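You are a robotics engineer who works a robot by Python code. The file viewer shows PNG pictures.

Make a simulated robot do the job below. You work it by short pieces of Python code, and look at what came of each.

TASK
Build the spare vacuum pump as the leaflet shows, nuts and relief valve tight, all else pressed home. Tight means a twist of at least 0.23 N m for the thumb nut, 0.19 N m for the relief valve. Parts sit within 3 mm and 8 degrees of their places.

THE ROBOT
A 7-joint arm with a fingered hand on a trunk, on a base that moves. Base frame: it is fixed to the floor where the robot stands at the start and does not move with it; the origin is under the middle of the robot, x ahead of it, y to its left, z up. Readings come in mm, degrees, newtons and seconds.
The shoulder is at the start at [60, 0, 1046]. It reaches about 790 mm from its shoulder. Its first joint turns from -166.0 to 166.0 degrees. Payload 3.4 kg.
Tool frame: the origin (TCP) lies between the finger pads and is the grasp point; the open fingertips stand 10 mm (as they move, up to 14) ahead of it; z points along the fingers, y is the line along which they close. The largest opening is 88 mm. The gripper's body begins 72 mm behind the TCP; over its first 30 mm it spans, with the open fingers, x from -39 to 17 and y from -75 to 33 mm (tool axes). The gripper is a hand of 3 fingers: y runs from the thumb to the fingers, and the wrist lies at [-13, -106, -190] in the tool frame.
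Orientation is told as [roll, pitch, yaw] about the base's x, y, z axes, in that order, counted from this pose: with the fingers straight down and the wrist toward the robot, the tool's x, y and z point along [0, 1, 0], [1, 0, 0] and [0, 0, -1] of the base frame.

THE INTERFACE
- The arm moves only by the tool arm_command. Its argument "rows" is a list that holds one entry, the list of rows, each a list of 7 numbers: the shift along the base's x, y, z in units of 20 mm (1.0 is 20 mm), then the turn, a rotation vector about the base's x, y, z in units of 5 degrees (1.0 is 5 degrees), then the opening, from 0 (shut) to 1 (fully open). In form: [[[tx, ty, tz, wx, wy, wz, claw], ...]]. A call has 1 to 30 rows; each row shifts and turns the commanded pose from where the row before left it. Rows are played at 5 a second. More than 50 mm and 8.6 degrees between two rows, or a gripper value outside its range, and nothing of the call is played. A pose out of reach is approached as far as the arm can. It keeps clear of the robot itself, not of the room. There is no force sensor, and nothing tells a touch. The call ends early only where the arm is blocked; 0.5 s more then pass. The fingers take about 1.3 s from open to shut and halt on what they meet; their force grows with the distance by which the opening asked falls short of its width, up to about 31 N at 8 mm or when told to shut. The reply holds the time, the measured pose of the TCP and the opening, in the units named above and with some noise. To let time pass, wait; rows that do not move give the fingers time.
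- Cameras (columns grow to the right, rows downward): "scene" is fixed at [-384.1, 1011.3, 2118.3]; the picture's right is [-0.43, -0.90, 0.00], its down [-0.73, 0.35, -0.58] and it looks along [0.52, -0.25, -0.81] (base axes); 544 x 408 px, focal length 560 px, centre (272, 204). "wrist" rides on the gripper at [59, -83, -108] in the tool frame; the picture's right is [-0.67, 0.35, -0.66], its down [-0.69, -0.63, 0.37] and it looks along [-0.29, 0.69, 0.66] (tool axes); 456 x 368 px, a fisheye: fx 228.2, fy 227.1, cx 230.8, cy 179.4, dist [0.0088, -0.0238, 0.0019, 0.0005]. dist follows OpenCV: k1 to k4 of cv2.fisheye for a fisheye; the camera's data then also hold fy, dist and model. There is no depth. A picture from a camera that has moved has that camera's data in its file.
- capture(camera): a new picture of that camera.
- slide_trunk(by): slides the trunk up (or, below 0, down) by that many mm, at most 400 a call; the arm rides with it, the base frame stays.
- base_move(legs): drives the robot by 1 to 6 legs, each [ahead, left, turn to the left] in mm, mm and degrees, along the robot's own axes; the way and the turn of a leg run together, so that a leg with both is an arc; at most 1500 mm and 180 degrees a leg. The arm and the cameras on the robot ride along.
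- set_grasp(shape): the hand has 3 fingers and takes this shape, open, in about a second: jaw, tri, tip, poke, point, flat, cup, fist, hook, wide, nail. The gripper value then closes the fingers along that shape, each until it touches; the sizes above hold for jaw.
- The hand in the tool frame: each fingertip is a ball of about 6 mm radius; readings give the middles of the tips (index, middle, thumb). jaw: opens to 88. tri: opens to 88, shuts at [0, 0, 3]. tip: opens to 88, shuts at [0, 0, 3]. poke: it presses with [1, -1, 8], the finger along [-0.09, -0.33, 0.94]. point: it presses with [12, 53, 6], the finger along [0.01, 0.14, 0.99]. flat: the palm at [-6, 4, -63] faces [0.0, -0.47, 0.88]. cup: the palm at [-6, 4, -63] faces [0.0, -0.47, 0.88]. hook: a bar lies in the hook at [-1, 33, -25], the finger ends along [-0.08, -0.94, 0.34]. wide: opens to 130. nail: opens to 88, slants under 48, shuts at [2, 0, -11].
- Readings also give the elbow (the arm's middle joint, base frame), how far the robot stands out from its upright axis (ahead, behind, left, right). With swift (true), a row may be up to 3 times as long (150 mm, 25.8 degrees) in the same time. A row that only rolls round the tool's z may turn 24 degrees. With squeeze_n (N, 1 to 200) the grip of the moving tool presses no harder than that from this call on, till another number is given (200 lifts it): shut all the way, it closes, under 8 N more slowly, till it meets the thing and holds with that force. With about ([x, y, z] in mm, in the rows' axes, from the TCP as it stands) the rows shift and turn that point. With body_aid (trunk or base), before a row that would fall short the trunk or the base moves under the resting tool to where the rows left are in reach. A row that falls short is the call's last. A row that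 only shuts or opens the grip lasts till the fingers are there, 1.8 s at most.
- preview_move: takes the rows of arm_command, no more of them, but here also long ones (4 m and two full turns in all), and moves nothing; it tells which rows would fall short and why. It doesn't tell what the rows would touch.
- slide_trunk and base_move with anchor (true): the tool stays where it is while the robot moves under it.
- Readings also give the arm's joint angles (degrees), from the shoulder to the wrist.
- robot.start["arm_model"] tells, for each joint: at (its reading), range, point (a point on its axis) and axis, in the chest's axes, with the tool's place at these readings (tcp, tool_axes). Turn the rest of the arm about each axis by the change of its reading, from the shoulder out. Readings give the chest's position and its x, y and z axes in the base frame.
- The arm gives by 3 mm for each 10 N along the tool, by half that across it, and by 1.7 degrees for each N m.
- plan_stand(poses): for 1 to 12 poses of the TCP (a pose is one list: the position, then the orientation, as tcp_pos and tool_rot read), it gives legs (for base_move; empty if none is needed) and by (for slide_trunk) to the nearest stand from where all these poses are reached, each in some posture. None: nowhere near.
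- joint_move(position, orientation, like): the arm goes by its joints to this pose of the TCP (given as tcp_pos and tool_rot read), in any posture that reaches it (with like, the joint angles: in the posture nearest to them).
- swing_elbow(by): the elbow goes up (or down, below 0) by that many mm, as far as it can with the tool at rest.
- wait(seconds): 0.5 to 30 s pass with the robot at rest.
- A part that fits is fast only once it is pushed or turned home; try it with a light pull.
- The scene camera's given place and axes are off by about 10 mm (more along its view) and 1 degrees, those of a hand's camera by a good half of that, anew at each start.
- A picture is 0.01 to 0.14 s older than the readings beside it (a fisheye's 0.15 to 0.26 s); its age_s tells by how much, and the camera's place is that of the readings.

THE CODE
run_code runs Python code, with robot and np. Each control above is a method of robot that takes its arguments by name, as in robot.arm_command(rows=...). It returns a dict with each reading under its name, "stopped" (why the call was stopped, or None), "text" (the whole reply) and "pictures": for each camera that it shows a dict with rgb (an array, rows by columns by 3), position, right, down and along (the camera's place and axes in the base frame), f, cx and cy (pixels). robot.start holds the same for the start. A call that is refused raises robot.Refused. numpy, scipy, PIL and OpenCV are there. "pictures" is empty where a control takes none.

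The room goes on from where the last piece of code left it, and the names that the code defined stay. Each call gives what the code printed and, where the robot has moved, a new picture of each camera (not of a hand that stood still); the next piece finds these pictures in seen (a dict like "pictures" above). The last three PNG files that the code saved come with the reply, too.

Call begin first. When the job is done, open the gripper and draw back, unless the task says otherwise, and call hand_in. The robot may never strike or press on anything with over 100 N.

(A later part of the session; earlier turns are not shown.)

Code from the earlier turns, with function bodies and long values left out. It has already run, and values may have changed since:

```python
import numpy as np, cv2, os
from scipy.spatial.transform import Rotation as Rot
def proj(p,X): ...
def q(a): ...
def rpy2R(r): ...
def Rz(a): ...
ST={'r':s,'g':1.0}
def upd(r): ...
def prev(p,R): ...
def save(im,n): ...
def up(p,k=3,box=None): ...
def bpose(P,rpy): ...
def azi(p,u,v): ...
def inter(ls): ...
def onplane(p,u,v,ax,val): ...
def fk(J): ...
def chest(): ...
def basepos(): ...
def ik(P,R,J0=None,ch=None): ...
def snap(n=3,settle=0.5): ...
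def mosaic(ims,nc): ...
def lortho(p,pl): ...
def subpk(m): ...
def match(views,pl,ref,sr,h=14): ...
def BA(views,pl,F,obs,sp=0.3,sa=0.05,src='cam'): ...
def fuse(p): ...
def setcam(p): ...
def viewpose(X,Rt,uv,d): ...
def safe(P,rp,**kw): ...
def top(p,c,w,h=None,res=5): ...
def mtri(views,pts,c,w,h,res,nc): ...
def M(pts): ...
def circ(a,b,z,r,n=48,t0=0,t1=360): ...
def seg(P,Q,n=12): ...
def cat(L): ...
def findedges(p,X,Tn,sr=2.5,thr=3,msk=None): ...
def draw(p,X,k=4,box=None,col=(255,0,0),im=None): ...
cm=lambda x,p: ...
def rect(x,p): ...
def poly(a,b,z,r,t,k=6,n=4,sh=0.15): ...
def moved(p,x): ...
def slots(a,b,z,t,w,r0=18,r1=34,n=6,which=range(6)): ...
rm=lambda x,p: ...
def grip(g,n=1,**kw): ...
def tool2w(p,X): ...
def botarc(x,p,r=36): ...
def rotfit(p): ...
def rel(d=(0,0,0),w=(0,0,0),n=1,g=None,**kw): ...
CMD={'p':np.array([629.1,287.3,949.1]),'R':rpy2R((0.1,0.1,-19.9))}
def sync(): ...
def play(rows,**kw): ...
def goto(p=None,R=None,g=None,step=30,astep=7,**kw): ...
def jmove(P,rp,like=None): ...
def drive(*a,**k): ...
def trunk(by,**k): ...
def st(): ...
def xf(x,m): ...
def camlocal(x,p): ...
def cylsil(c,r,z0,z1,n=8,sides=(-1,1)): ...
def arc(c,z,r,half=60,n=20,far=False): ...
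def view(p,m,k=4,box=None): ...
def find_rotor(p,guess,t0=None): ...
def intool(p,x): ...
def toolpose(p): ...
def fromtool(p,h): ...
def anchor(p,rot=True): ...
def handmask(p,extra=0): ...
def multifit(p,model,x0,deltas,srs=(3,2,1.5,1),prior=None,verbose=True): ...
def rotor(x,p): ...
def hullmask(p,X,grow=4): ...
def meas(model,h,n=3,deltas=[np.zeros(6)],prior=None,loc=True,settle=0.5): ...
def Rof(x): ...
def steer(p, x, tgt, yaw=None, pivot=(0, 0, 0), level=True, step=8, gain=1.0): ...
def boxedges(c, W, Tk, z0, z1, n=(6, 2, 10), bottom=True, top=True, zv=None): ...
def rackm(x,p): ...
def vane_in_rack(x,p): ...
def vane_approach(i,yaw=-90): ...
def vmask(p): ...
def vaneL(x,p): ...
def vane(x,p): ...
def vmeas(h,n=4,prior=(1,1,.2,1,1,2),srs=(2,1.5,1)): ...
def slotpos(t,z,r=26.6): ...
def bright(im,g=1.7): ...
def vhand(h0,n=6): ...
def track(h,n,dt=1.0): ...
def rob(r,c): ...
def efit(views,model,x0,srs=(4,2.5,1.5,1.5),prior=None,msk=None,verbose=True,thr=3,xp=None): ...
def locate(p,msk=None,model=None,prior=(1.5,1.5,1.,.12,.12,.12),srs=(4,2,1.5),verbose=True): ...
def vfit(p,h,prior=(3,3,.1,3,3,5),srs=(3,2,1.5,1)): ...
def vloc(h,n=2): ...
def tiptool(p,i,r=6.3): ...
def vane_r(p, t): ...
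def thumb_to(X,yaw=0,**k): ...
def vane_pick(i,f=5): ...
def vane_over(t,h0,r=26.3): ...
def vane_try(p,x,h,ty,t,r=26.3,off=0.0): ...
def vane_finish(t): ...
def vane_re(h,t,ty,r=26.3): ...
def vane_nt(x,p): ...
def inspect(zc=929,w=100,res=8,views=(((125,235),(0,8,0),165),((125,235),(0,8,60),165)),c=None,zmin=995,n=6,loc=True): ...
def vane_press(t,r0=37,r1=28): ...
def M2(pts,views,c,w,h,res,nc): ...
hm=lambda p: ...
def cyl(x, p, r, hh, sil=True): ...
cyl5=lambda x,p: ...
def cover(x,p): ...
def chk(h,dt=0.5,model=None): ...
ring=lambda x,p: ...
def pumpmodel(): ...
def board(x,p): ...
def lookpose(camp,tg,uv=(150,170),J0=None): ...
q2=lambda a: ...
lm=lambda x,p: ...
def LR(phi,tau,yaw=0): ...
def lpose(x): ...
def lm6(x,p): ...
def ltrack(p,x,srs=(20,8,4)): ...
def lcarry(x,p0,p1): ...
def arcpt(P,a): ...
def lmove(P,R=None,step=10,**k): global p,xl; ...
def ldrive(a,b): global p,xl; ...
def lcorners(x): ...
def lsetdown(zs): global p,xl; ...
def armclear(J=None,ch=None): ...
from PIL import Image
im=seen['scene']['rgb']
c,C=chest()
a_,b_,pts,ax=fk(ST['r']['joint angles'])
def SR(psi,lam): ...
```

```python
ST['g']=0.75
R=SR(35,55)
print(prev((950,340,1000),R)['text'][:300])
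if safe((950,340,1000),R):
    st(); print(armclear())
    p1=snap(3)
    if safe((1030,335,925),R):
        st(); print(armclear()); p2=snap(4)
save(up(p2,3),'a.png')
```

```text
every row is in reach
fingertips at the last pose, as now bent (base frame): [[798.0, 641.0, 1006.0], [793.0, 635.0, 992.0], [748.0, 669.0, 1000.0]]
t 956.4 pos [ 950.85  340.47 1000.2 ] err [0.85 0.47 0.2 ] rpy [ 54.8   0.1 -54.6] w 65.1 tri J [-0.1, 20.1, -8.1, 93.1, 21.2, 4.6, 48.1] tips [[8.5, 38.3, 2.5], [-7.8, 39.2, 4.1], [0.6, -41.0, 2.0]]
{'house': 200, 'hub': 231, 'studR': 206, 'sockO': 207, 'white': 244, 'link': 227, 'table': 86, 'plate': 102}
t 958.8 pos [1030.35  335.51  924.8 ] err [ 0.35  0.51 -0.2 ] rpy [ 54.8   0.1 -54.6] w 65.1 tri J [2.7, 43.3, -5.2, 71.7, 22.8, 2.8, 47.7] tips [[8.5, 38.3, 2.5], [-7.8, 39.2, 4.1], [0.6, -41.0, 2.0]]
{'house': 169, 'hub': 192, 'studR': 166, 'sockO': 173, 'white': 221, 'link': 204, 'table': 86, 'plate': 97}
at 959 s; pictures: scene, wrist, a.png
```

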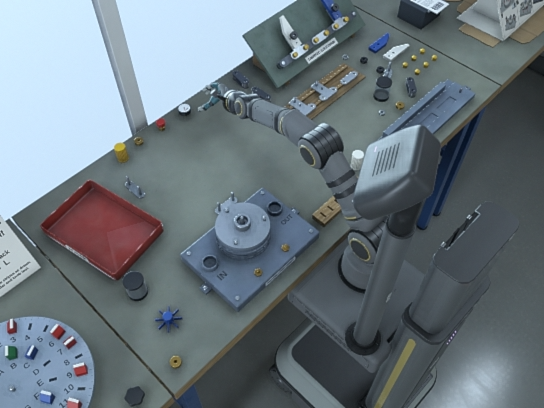

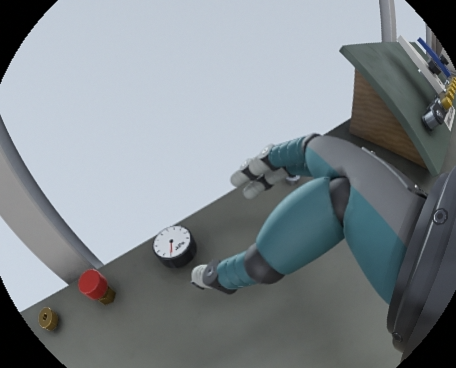

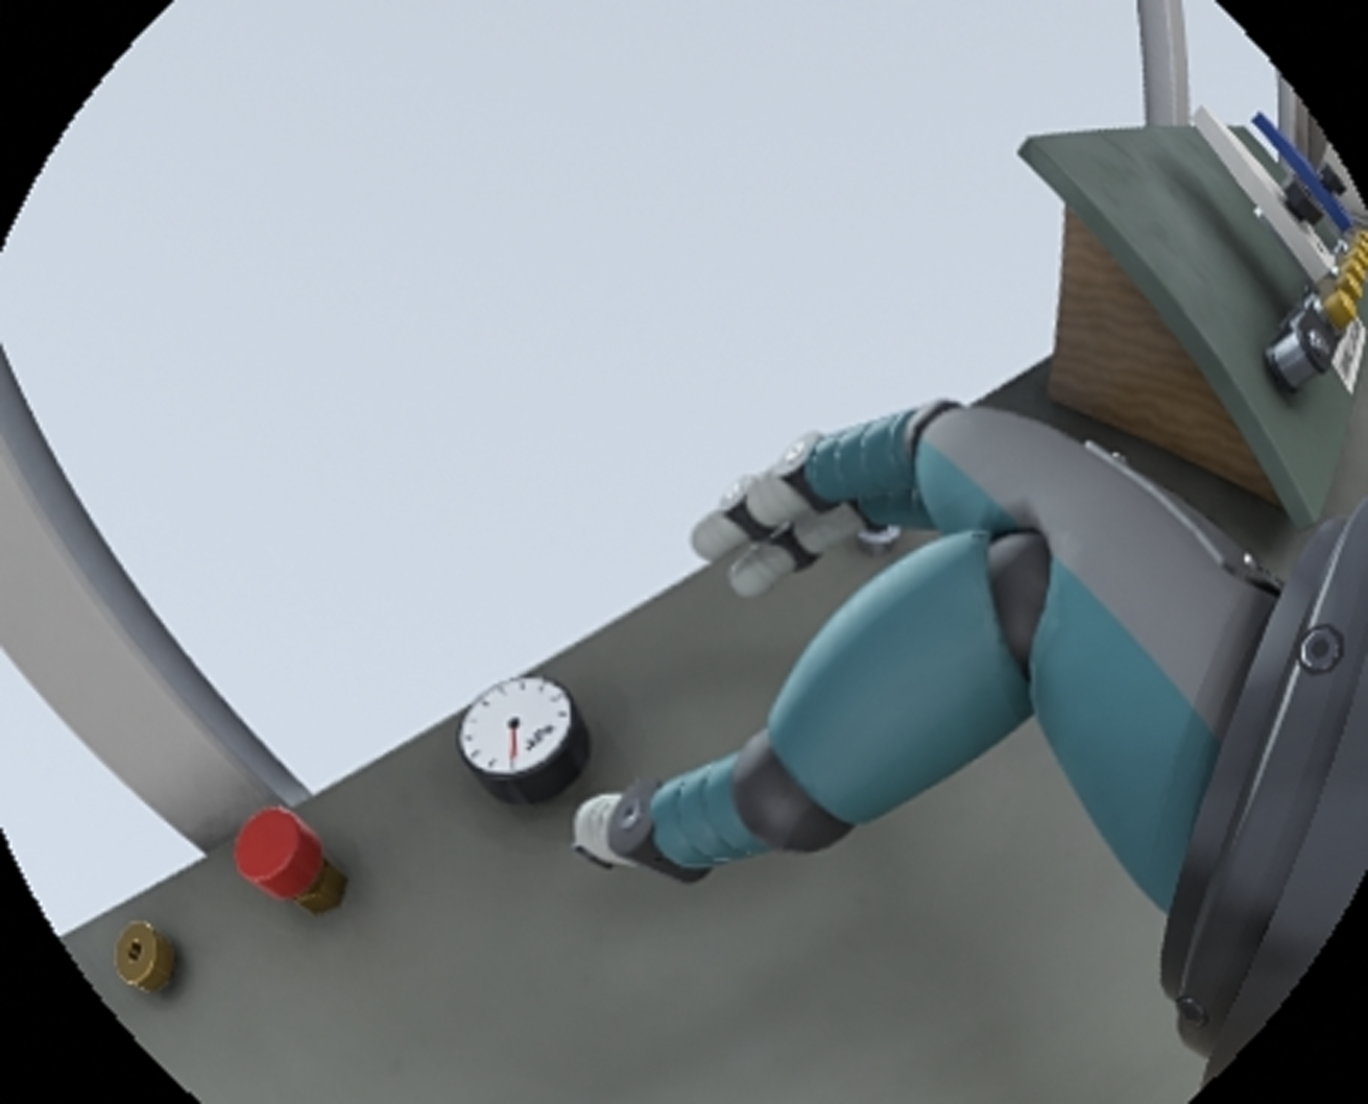

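```python
V=[p1,p2]
for P,R in [((1040,420,935),SR(42,55)),((1020,510,950),SR(48,55))]:
    J,e,_=ik(np.array(P,float),R); print(J.round(),armclear(J))
    if safe(P,R): V.append(snap(4)); st(); print(armclear())
A=(V,(1085,495,880),340,90,4,1)
save(mosaic([top(p,*A[1:5]) for p in V],1),'a.png')
save(up(V[-1],3),'b.png'); save(up(V[-2],3),'c.png')
```

```text
[-7. 44. -9. 68. 23.  6. 50.] {'house': 153, 'hub': 162, 'studR': 148, 'sockO': 164, 'white': 230, 'link': 246, 'table': 86, 'plate': 94}
t 961.0 pos [1041.28  421.85  934.5 ] err [ 1.28  1.85 -0.5 ] rpy [ 55.1  -0.  -48.1] w 65.1 tri J [-6.6, 44.9, -8.9, 67.3, 23.4, 5.7, 49.8] tips [[8.5, 38.3, 2.5], [-7.8, 39.2, 4.1], [0.6, -41.0, 2.0]]
{'house': 152, 'hub': 161, 'studR': 147, 'sockO': 162, 'white': 230, 'link': 246, 'table': 86, 'plate': 94}
[-18.  41. -14.  71.  23.   6.  53.] {'house': 140, 'hub': 138, 'studR': 141, 'sockO': 170, 'white': 241, 'link': 278, 'table': 86, 'plate': 96}
t 963.2 pos [1019.94  510.12  949.6 ] err [-0.06  0.12 -0.4 ] rpy [ 55.    0.1 -42. ] w 65.1 tri J [-17.9, 41.6, -13.7, 70.7, 23.4, 6.4, 52.8] tips [[8.5, 38.3, 2.5], [-7.8, 39.2, 4.1], [0.6, -41.0, 2.0]]
{'house': 140, 'hub': 138, 'studR': 141, 'sockO': 170, 'white': 240, 'link': 278, 'table': 86, 'plate': 96}
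at 963 s; pictures: scene, wrist, a.png, b.png, c.png
```

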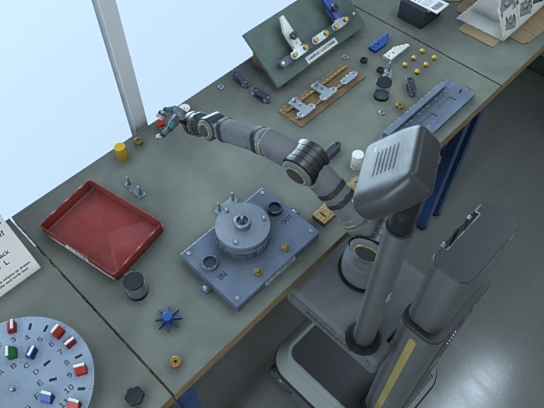

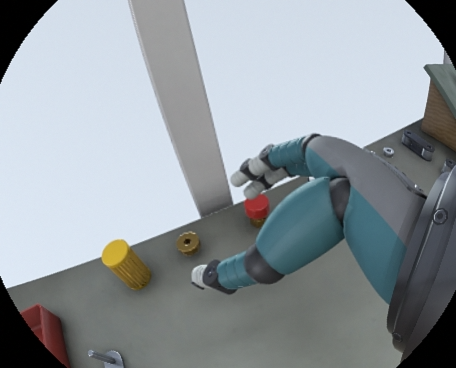

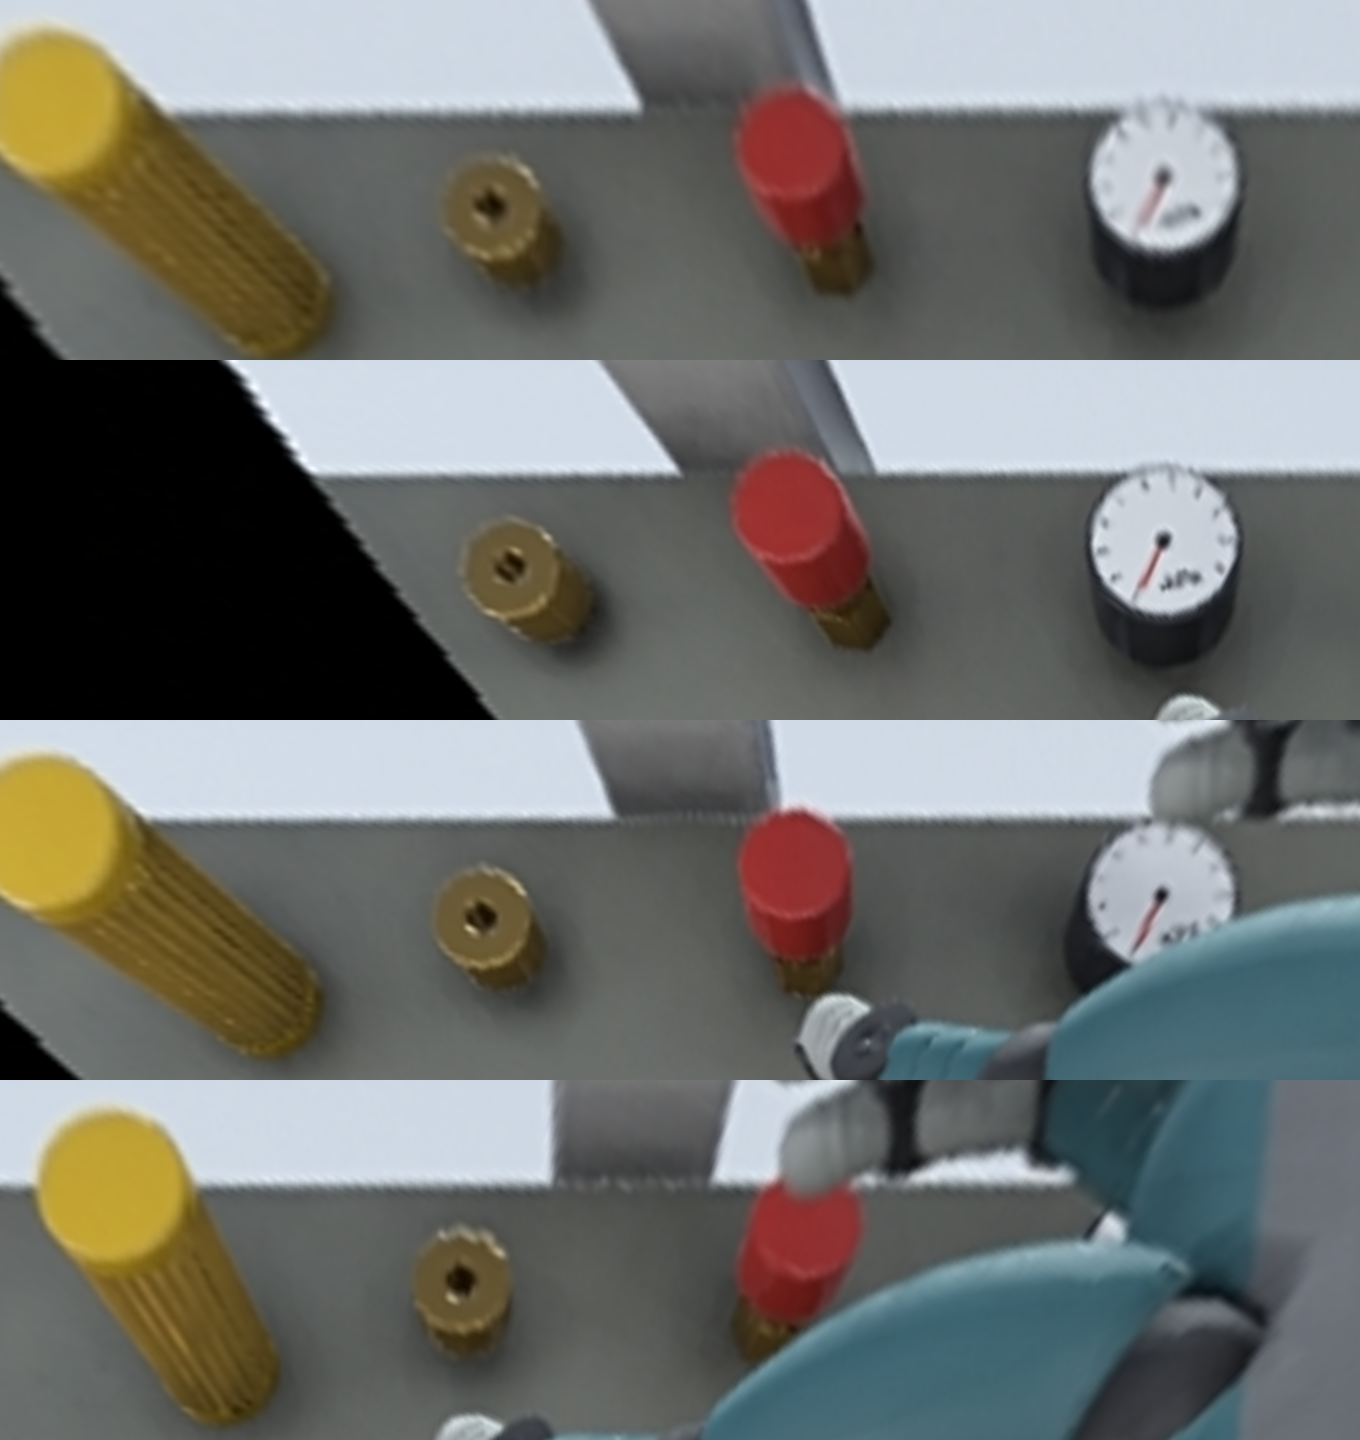

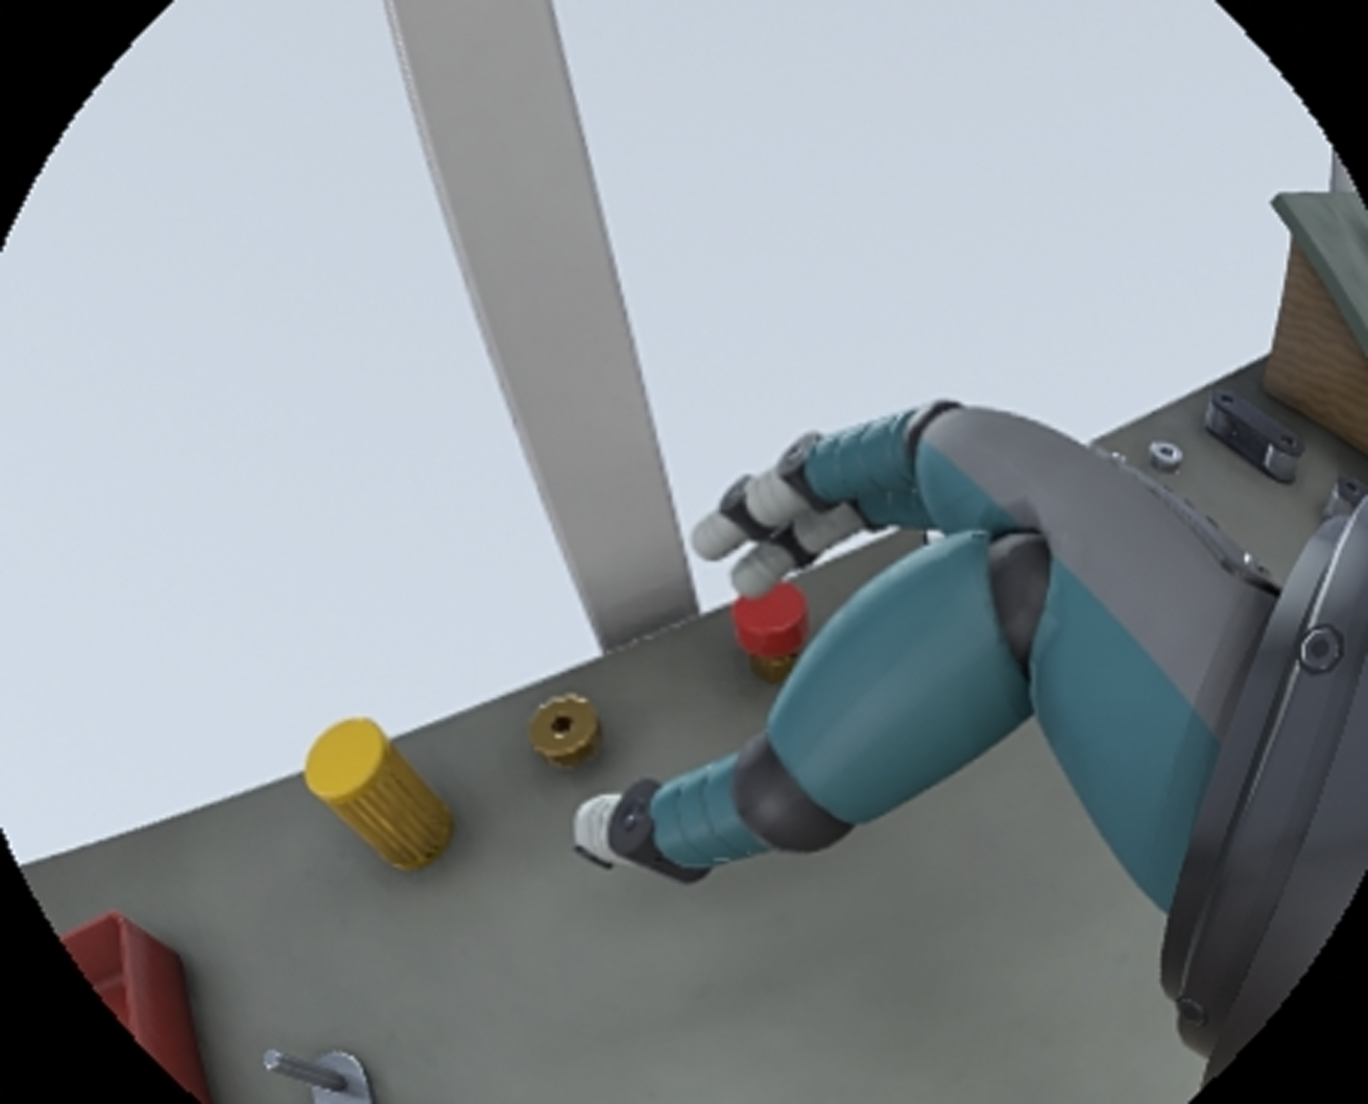

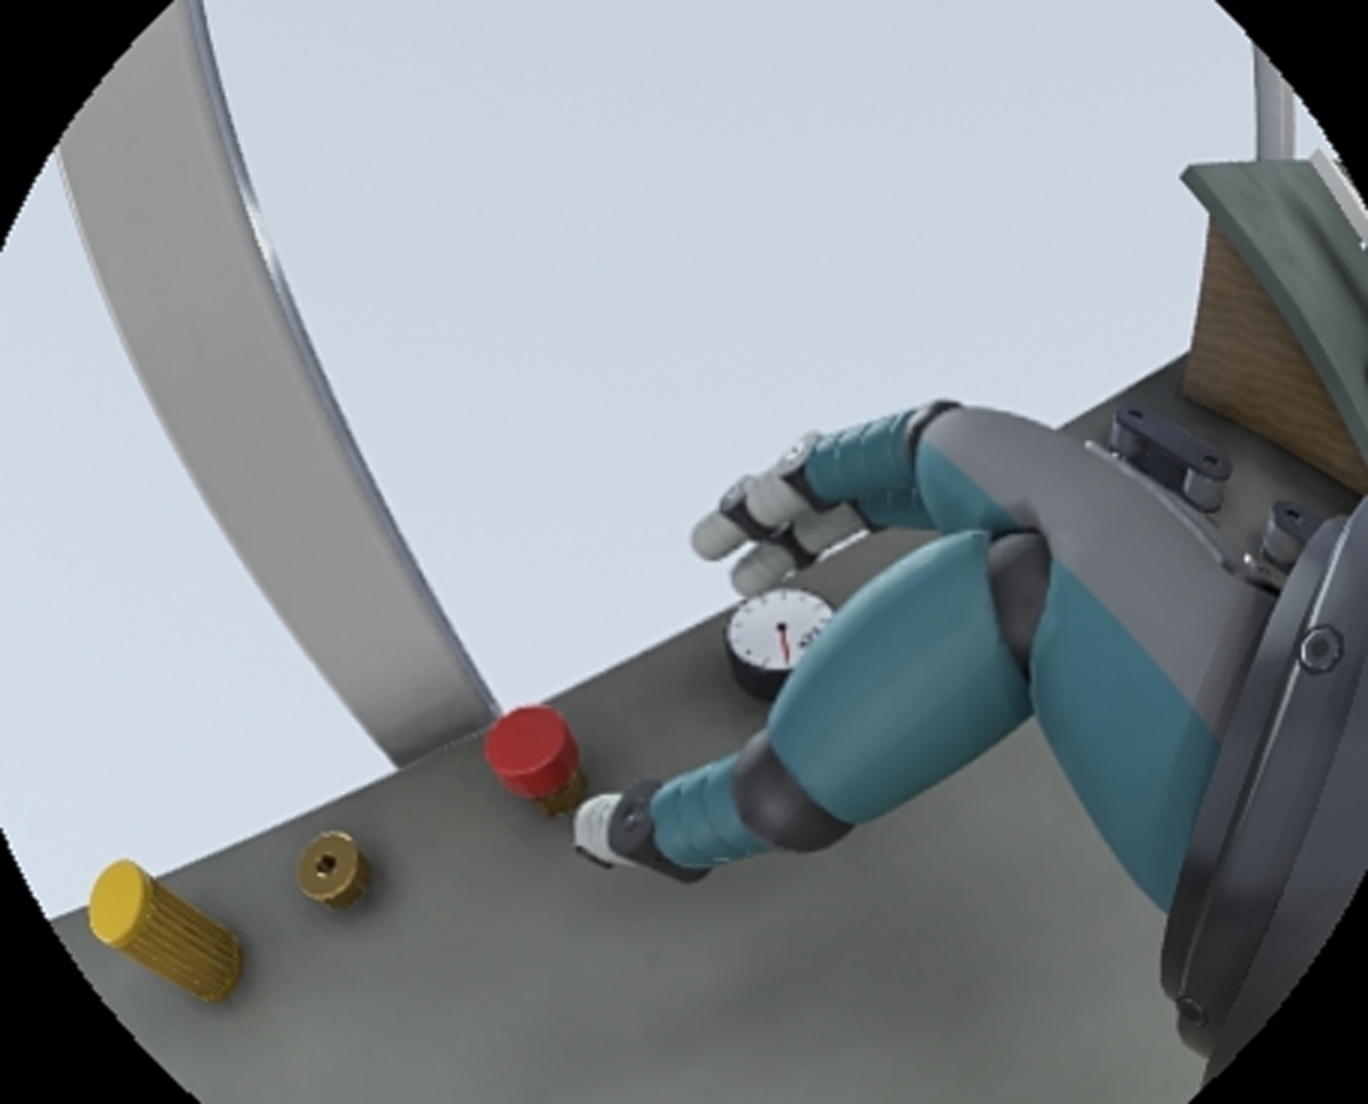

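```python
g0=M([(1163,176),(1163,540),(1160,895)]); print('gauge',g0)
v0=M([(792,145),(788,506),(795,863)]); print('valve',v0)
n0=M([(489,204),(510,566),(481,916),(461,1280)]); print('nut',n0)
y0=M([(50,103),(42,828),(112,1184)]); print('yel',y0)
GA=efit(V[:3],cyl5,[*g0[0],19,15],msk=hm)
VA=efit(V[:3],cyl5,[*v0[0],13,13],msk=hm)
N3=efit(V,cyl5,[*n0[0],13.5,12],msk=hm)
YE=efit([V[0],V[2],V[3]],lambda x,p: circ(*x),[*y0[0],15],msk=hm)
ims=[]
for x,m,p in [(GA,cyl5,V[1]),(VA,cyl5,V[2]),(VA,cyl5,V[1]),(N3,cyl5,V[3]),(N3,cyl5,V[2]),(YE,cm,V[3])]:
    u,v=proj(p,x[:3]).astype(int); ims.append(bright(view(p,m(x,p),8,(u-30,v-25,u+40,v+40)),1.3))
save(mosaic(ims,3),'a.png')
```

```text
gauge (array([1087.44,  374.1 ,  878.02]), array([0.26, 0.53, 0.27]))
valve (array([1090.4 ,  465.75,  883.46]), array([0.22, 0.35, 0.49]))
nut (array([1090.56,  551.35,  867.39]), array([0.17, 0.75, 0.53, 0.27]))
yel (array([1076.47,  620.5 ,  907.26]), array([0.7 , 0.54, 0.18]))
  fit [1086.69  373.94  878.4    18.3    19.36] n 145 med 0.22
  fit [1090.2   466.11  883.22   13.6    12.77] n 180 med 0.21
  fit [1090.7   551.96  865.62   12.56    8.88] n 237 med 0.2
  fit [1076.42  620.66  907.14   16.07] n 144 med 0.17
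at 963 s; pictures: a.png
```

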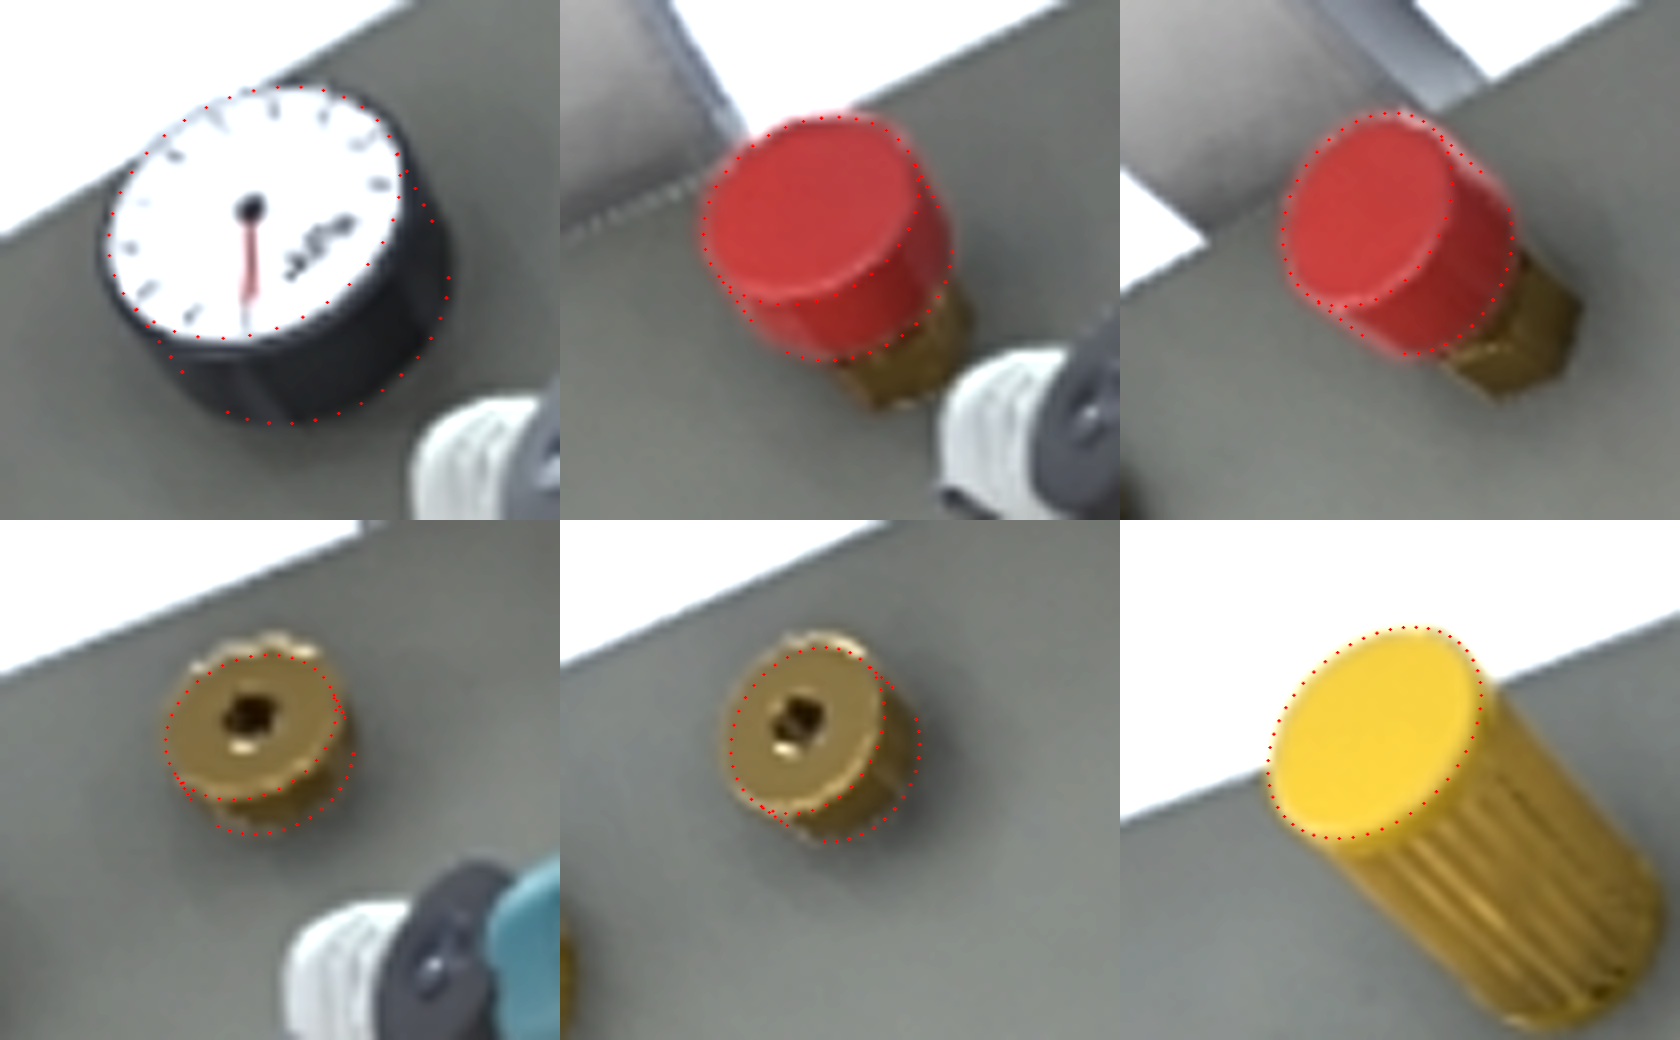

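```python
def ymod(x,p):
    c=p['position']-x[:3]
    L=[circ(0,0,0,x[3],36),arc(c,-x[4],x[5],65,14),cylsil(c,x[5],-x[4]+2,-8,10)]
    return xf(np.r_[x[:3],0,0,0],cat(L))
Y2=efit([V[0],V[2],V[3]],ymod,[*YE,53,14.5],msk=hm)
ims=[]
for p in (V[0],V[2],V[3]):
    u,v=proj(p,Y2[:3]-[0,0,25]).astype(int); ims.append(bright(view(p,ymod(Y2,p),8,(max(0,u-35),v-35,max(0,u-35)+70,v+35)),1.3))
save(mosaic(ims,3),'a.png')
A=(V,(1090,466,852),60,60,8,4)
save(mosaic([bright(top(p,*A[1:5]),1.8) for p in V],4),'b.png')
```

```text
fit [1076.31  620.52  907.27   16.04   53.76   15.3 ] n 210 med 0.17
at 963 s; pictures: a.png, b.png
```

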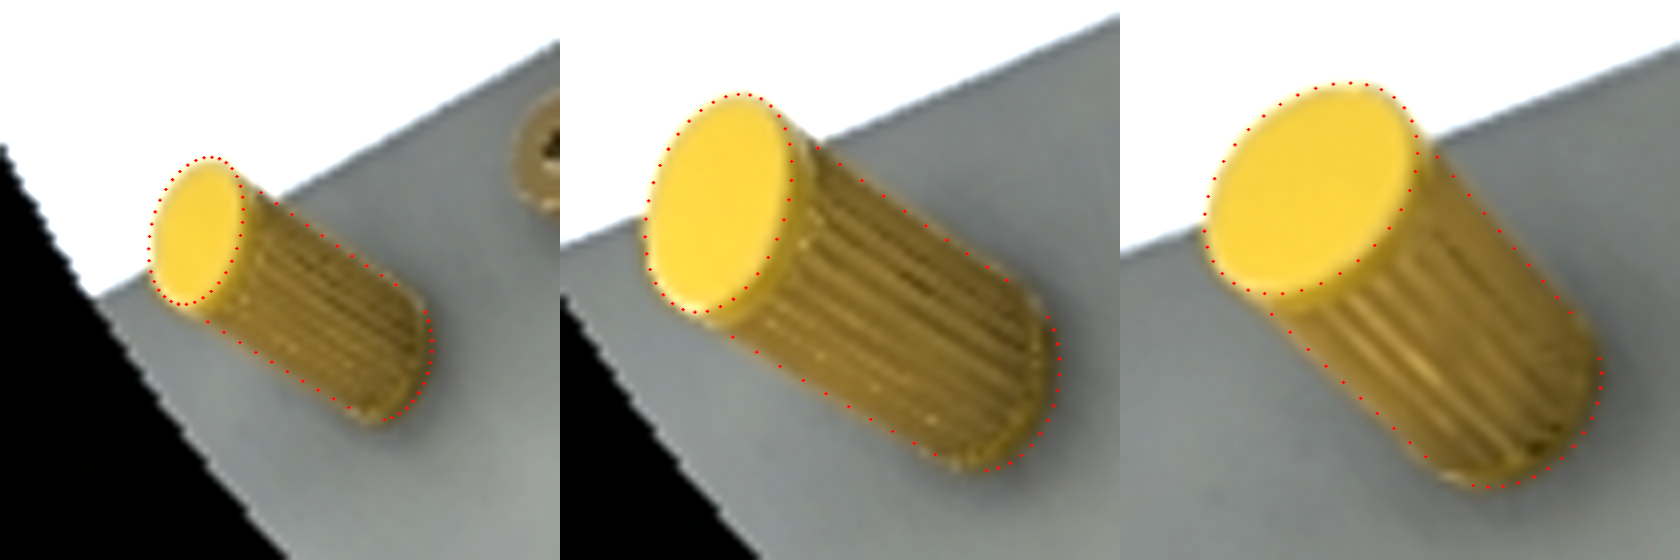

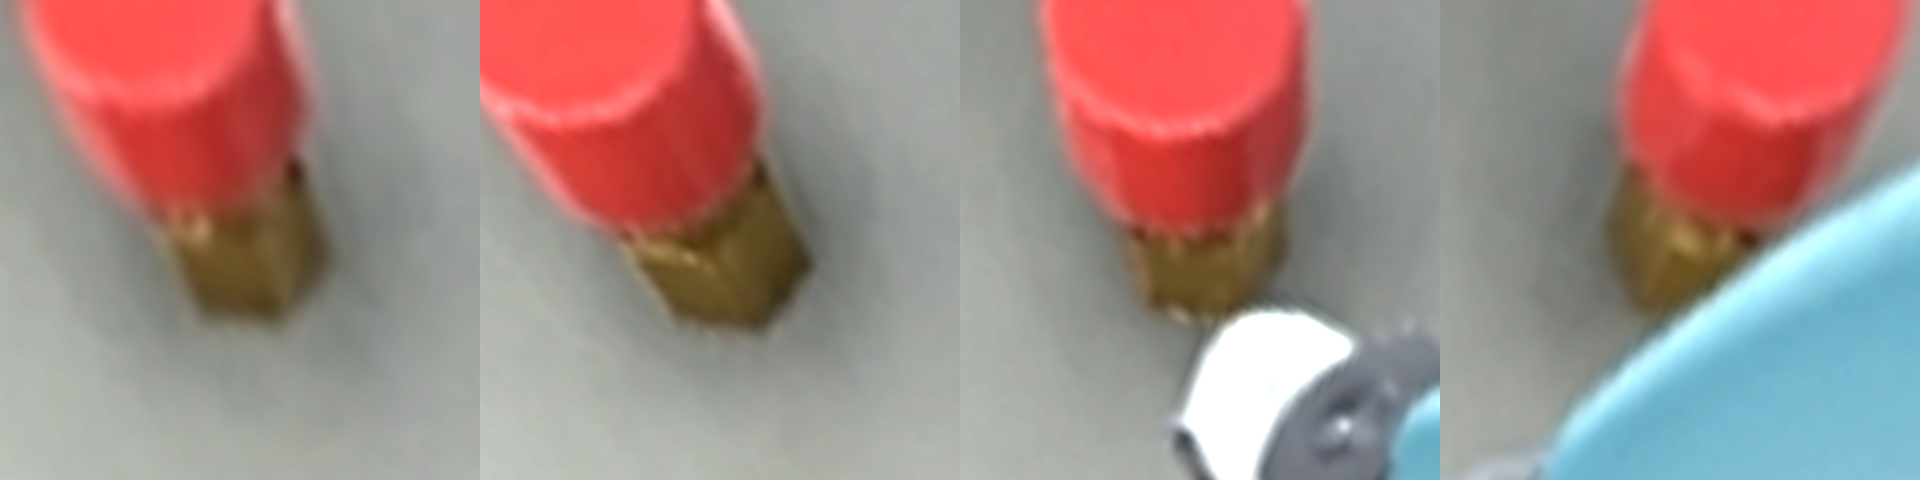

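```python
R=SR(35,55)
goto((1035,340,935),R)
upd(robot.set_grasp(shape='tip')); grip(0.68); st()
GC=np.array([GA[0],GA[1],871.5])
Pg=GC-R@[0,0,3]
goto(Pg-R@[0,0,25]+[0,0,20],R,step=15); p=snap(3); st()
x=efit([p],cyl5,GA,prior=[5,5,.5,.1,.1],msk=hm)
save(view(p,cyl5(x,p),4,(120,120,400,340)),'a.png')
```

```text
t 967.4 pos [1033.88  340.38  936.6 ] err [-1.12  0.38  1.6 ] rpy [ 55.    0.1 -55. ] w 62.9 tip J [-0.7, 43.3, -9.6, 69.7, 24.6, 5.1, 49.0] tips [[0.2, 34.7, 4.0], [-8.9, -2.9, -39.7], [0.2, -36.1, 3.1]]
t 969.3 pos [1066.38  360.79  909.1 ] err [-1.52  0.01  1.54] rpy [ 55.    0.1 -55. ] w 60.6 tip J [-5.9, 54.9, -17.1, 56.3, 26.3, 8.2, 55.0] tips [[0.2, 35.0, 3.4], [-8.1, -2.4, -39.6], [0.1, -36.7, 3.9]]
  fit [1086.47  373.31  878.3    18.27   19.36] n 43 med 0.1
at 969 s; pictures: scene, wrist, a.png
```

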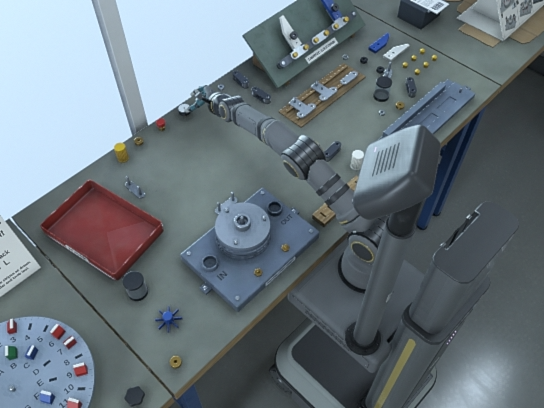

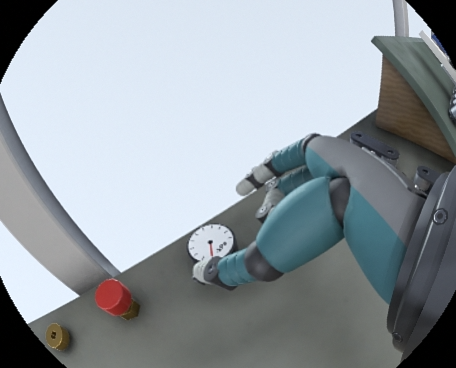

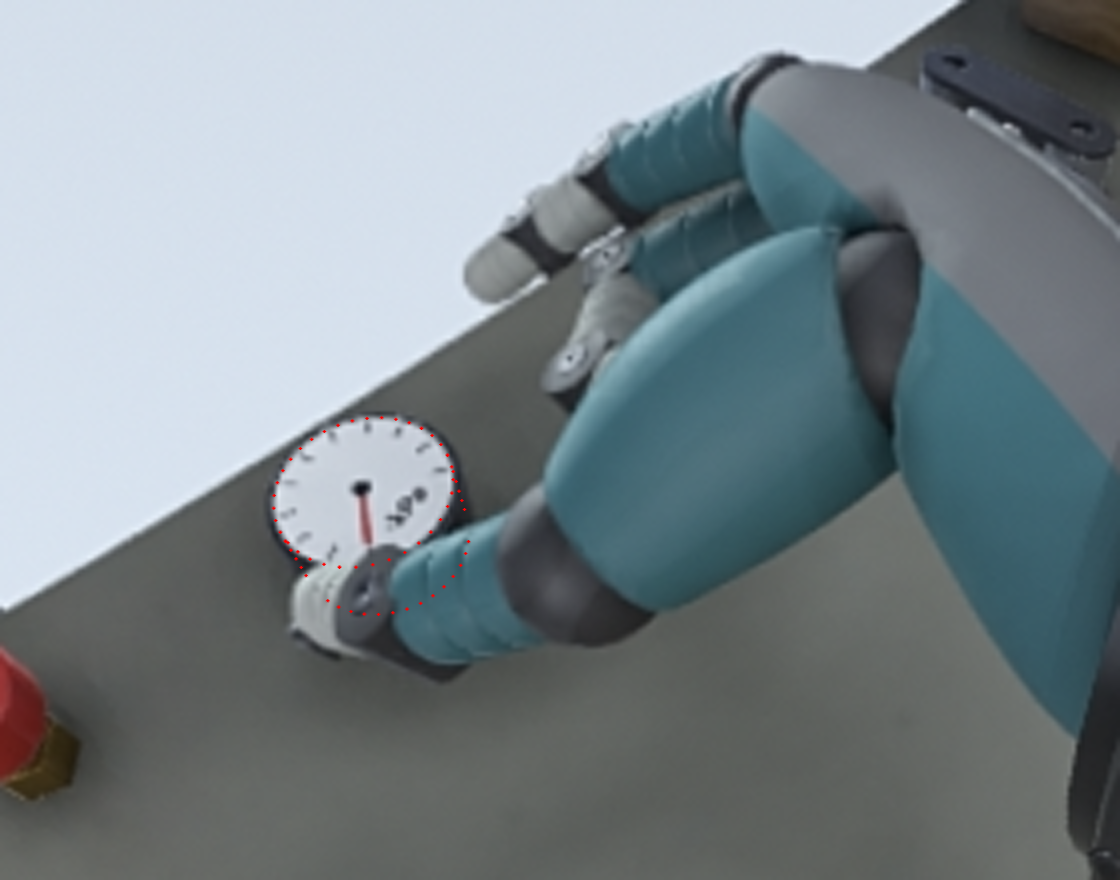

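```python
anchor(p,False)
GC=np.array([x[0],x[1],871.5]); Pg=GC-R@[0,-0.5,3.5]
goto(Pg,R,step=10); p=snap(2); st()
x=efit([p],cyl5,x,prior=[5,5,.5,.1,.1],msk=hm)
print('tips w',tool2w(p,p['tips']), 'mid',tool2w(p,(p['tips'][0]+p['tips'][2])/2))
save(view(p,cyl5(x,p),4,(120,120,400,340)),'a.png')
```

```text
t 971.3 pos [1084.9   371.48  870.4 ] err [ 0.49  0.23 -3.11] rpy [ 55.    0.1 -55. ] w 60.6 tip J [-7.0, 64.8, -20.7, 46.2, 27.5, 9.0, 59.0] tips [[0.2, 35.0, 3.4], [-8.1, -2.4, -39.6], [0.1, -36.7, 3.9]]
  fit [1086.02  374.11  878.1    18.22   19.37] n 52 med 0.16
tips w [[1107.9   344.43  869.67]
 [1053.72  352.15  887.59]
 [1067.12  403.41  869.45]] mid [1087.51  373.92  869.56]
at 971 s; pictures: scene, wrist, a.png
```

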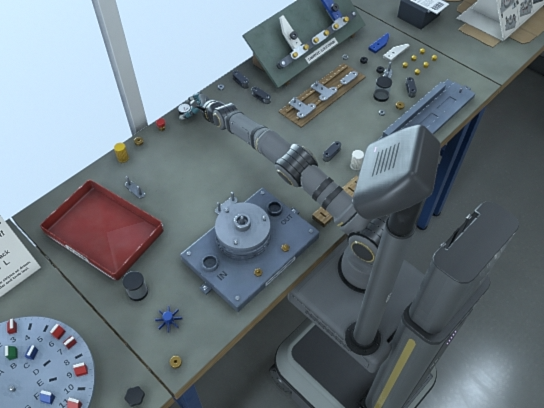

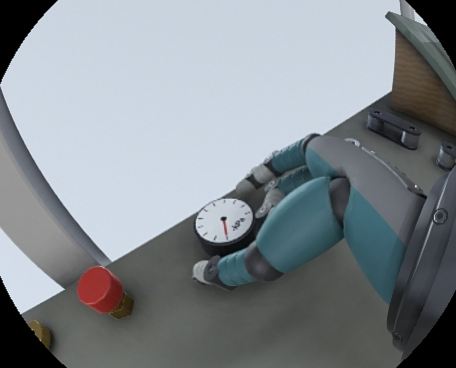

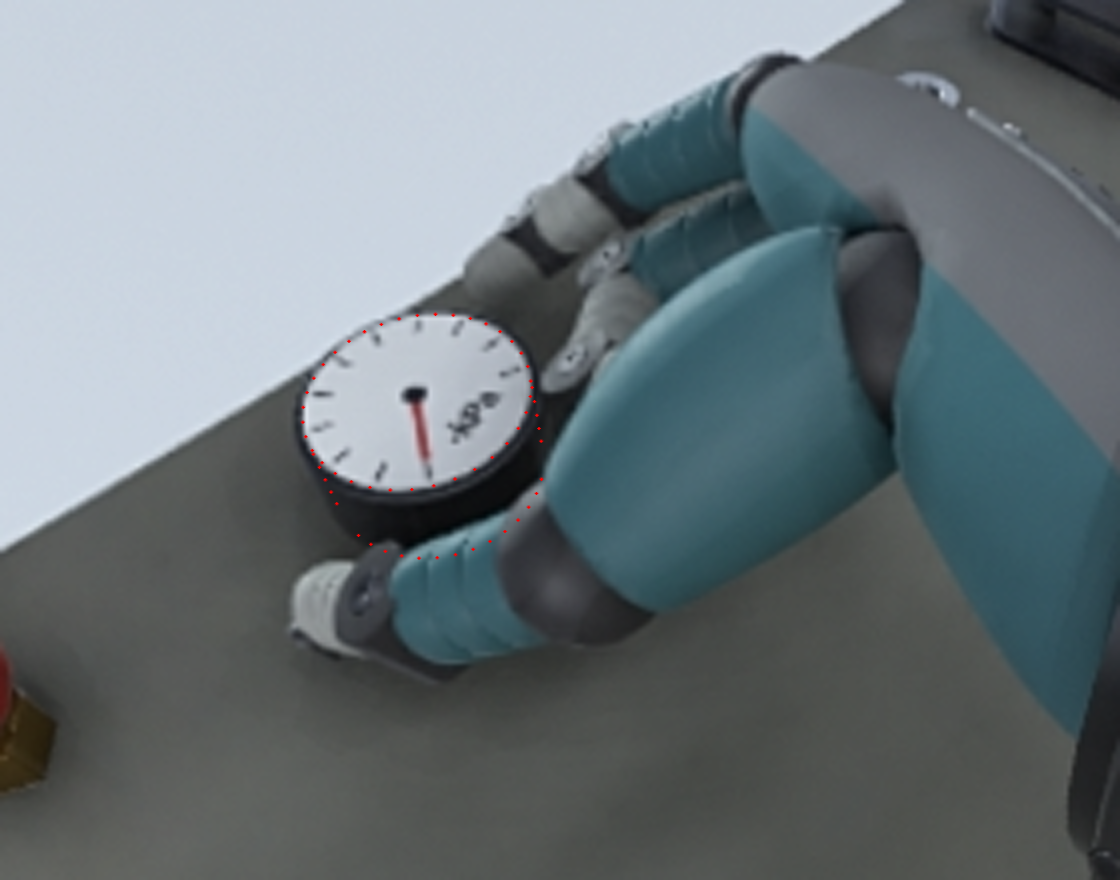

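```python
rel((-1,0,2))
grip(0.52,2); st()
grip(0.0,1,squeeze_n=7); grip(0.0,3); st()
p=snap(1,0.3)
rel((0,0,12),n=3); q=snap(2); st()
x6=efit([q],lambda x,p:cyl(x,p,18.3,19.4),[x[0],x[1],x[2]+12,0,0,0],prior=[5,5,3,10,10,.01],msk=hm,srs=(6,4,2,1.5))
save(np.hstack([up(p,4,(150,150,330,320)),view(q,cyl(x6,q,18.3,19.4),4,(150,150,330,320))]),'a.png')
```

```text
t 973.5 pos [1085.11  369.48  874.4 ] err [ 1.7  -1.77 -1.11] rpy [ 55.    0.1 -55. ] w 45.3 tip J [-6.9, 64.1, -20.3, 47.0, 27.4, 8.9, 58.6] tips [[-0.3, 29.1, 2.6], [-7.9, -3.3, -39.4], [-0.3, -29.2, 3.0]]
t 975.6 pos [1085.08  369.39  874.4 ] err [ 1.67 -1.87 -1.11] rpy [ 55.    0.1 -55. ] w 34.1 tip J [-6.9, 64.0, -20.3, 47.0, 27.4, 8.9, 58.6] tips [[-0.2, 21.7, 4.3], [-7.5, -2.5, -49.1], [-0.4, -24.2, 3.4]]
Traceback (most recent call last):
  File "code120", line 4, in <module>
    p=snap(1,0.3)
  File "code27", line 3, in snap
    if settle: upd(robot.wait(seconds=settle))
                   ~~~~~~~~~~^^^^^^^^^^^^^^^^
Refused: 0.3 is not a number from 0.5 to 30
at 976 s; pictures: scene, wrist
```

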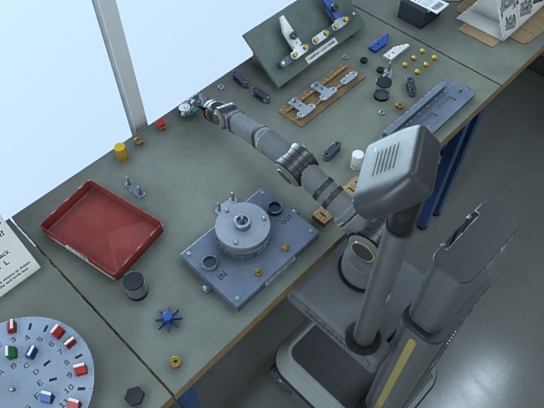

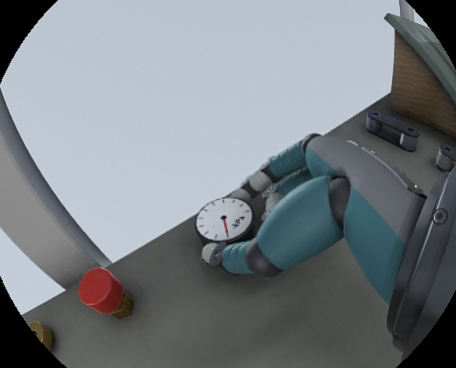

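```python
p=snap(2)
gm=lambda x,p:cyl(x,p,18.3,19.4)
x5=efit([p],gm,[x[0],x[1],x[2],0,0,0],prior=[5,5,1,10,10,.01],msk=hm,srs=(6,4,2,1.5))
hG=intool(p,x5); print(hG[0], p['tips'])
rel((0,0,12),n=3); q=snap(2); st()
x6=efit([q],gm,fromtool(q,hG),prior=[5,5,3,10,10,.01],msk=hm,srs=(6,4,2,1.5)); print(intool(q,x6)[0])
save(np.hstack([view(p,gm(x5,p),5,(160,160,310,300)),view(q,gm(x6,q),5,(160,160,310,300))]),'a.png')
```

```text
fit [1089.13  370.89  878.51   -0.03   -1.66   -0.  ] n 46 med 0.16
[5.56 1.44 1.  ] [[ -0.2  21.7   4.3]
 [ -8.2  -1.8 -50.4]
 [ -0.4 -24.2   3.4]]
t 977.7 pos [1086.14  370.81  888.1 ] err [ 2.73 -0.45  0.59] rpy [ 55.    0.1 -55. ] w 33.8 tip J [-7.3, 63.3, -21.5, 46.3, 27.4, 10.5, 59.4] tips [[-0.2, 21.7, 4.3], [-8.2, -1.8, -50.4], [-0.4, -24.2, 3.4]]
  fit [1090.06  372.93  891.49    1.37   -1.56    0.01] n 46 med 0.13
[5.62 1.15 1.04]
at 978 s; pictures: scene, wrist, a.png
```

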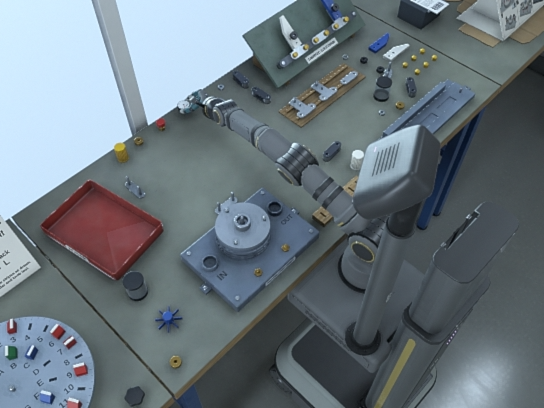

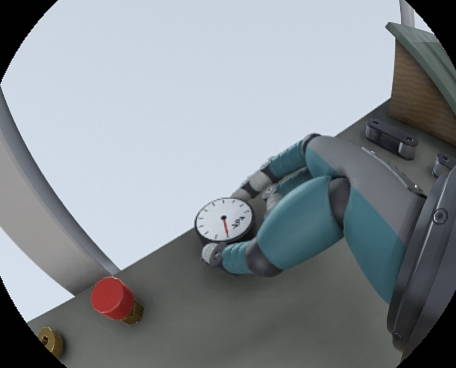

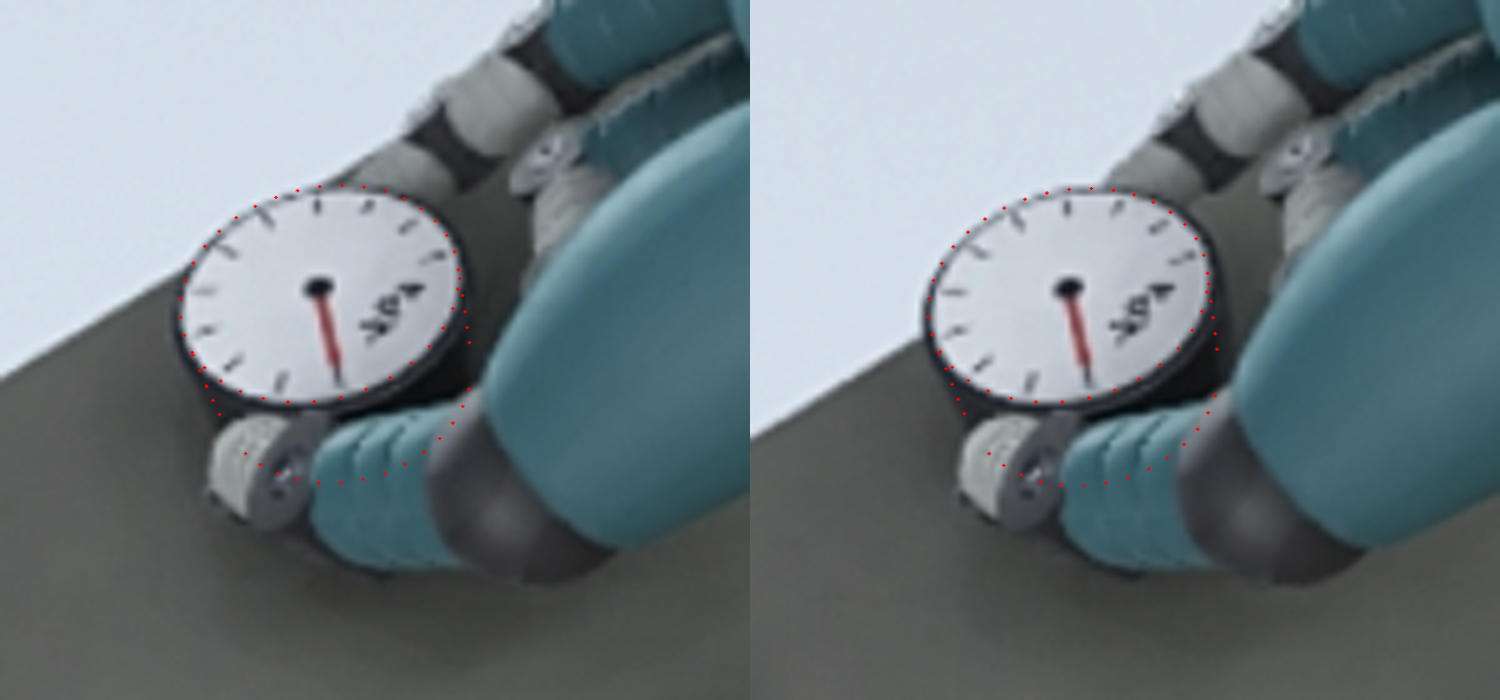

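```python
def carry(P,R,step=20):
    P=np.array(P,float); J=None; worst={}
    for t in np.linspace(0.2,1,5):
        Rt=Rot.from_rotvec(t*Rot.from_matrix(R@CMD['R'].T).as_rotvec()).as_matrix()@CMD['R']
        J,e,_=ik(CMD['p']+t*(P-CMD['p']),Rt,J); c=armclear(J)
        for k in c: worst[k]=min(worst.get(k,999),c[k])
    print('J',J.round(),'clear',min(worst.values()),min(worst,key=worst.get))
    if min(worst.values())<12: print('TOO CLOSE',worst); return False
    return safe(P,R,step=step,astep=4)
rel((-5,0,20),n=2)
carry((860,470,905),SR(40,55)); st(); print(armclear())
q=snap(2); x6=efit([q],gm,fromtool(q,hG),prior=[5,5,3,10,10,.01],msk=hm,srs=(6,4,2,1.5)); print(intool(q,x6)[0])
```

```text
J [-25.  13. -14. 123.  32. -20.  46.] clear 51 plate
t 981.6 pos [861.38 470.11 904.  ] err [ 1.38  0.11 -1.  ] rpy [ 54.9  -0.1 -49.9] w 33.7 tip J [-22.0, 13.7, -11.7, 122.3, 30.6, -20.1, 46.5] tips [[-0.2, 21.7, 4.3], [-8.2, -1.8, -50.4], [-0.4, -24.2, 3.4]]
{'house': 57, 'hub': 86, 'studR': 84, 'sockO': 70, 'white': 245, 'link': 223, 'table': 78, 'plate': 52}
  fit [866.1  471.22 907.07  -0.25  -0.14   5.21] n 41 med 0.11
[4.85 1.84 2.08]
at 982 s; pictures: scene, wrist
```

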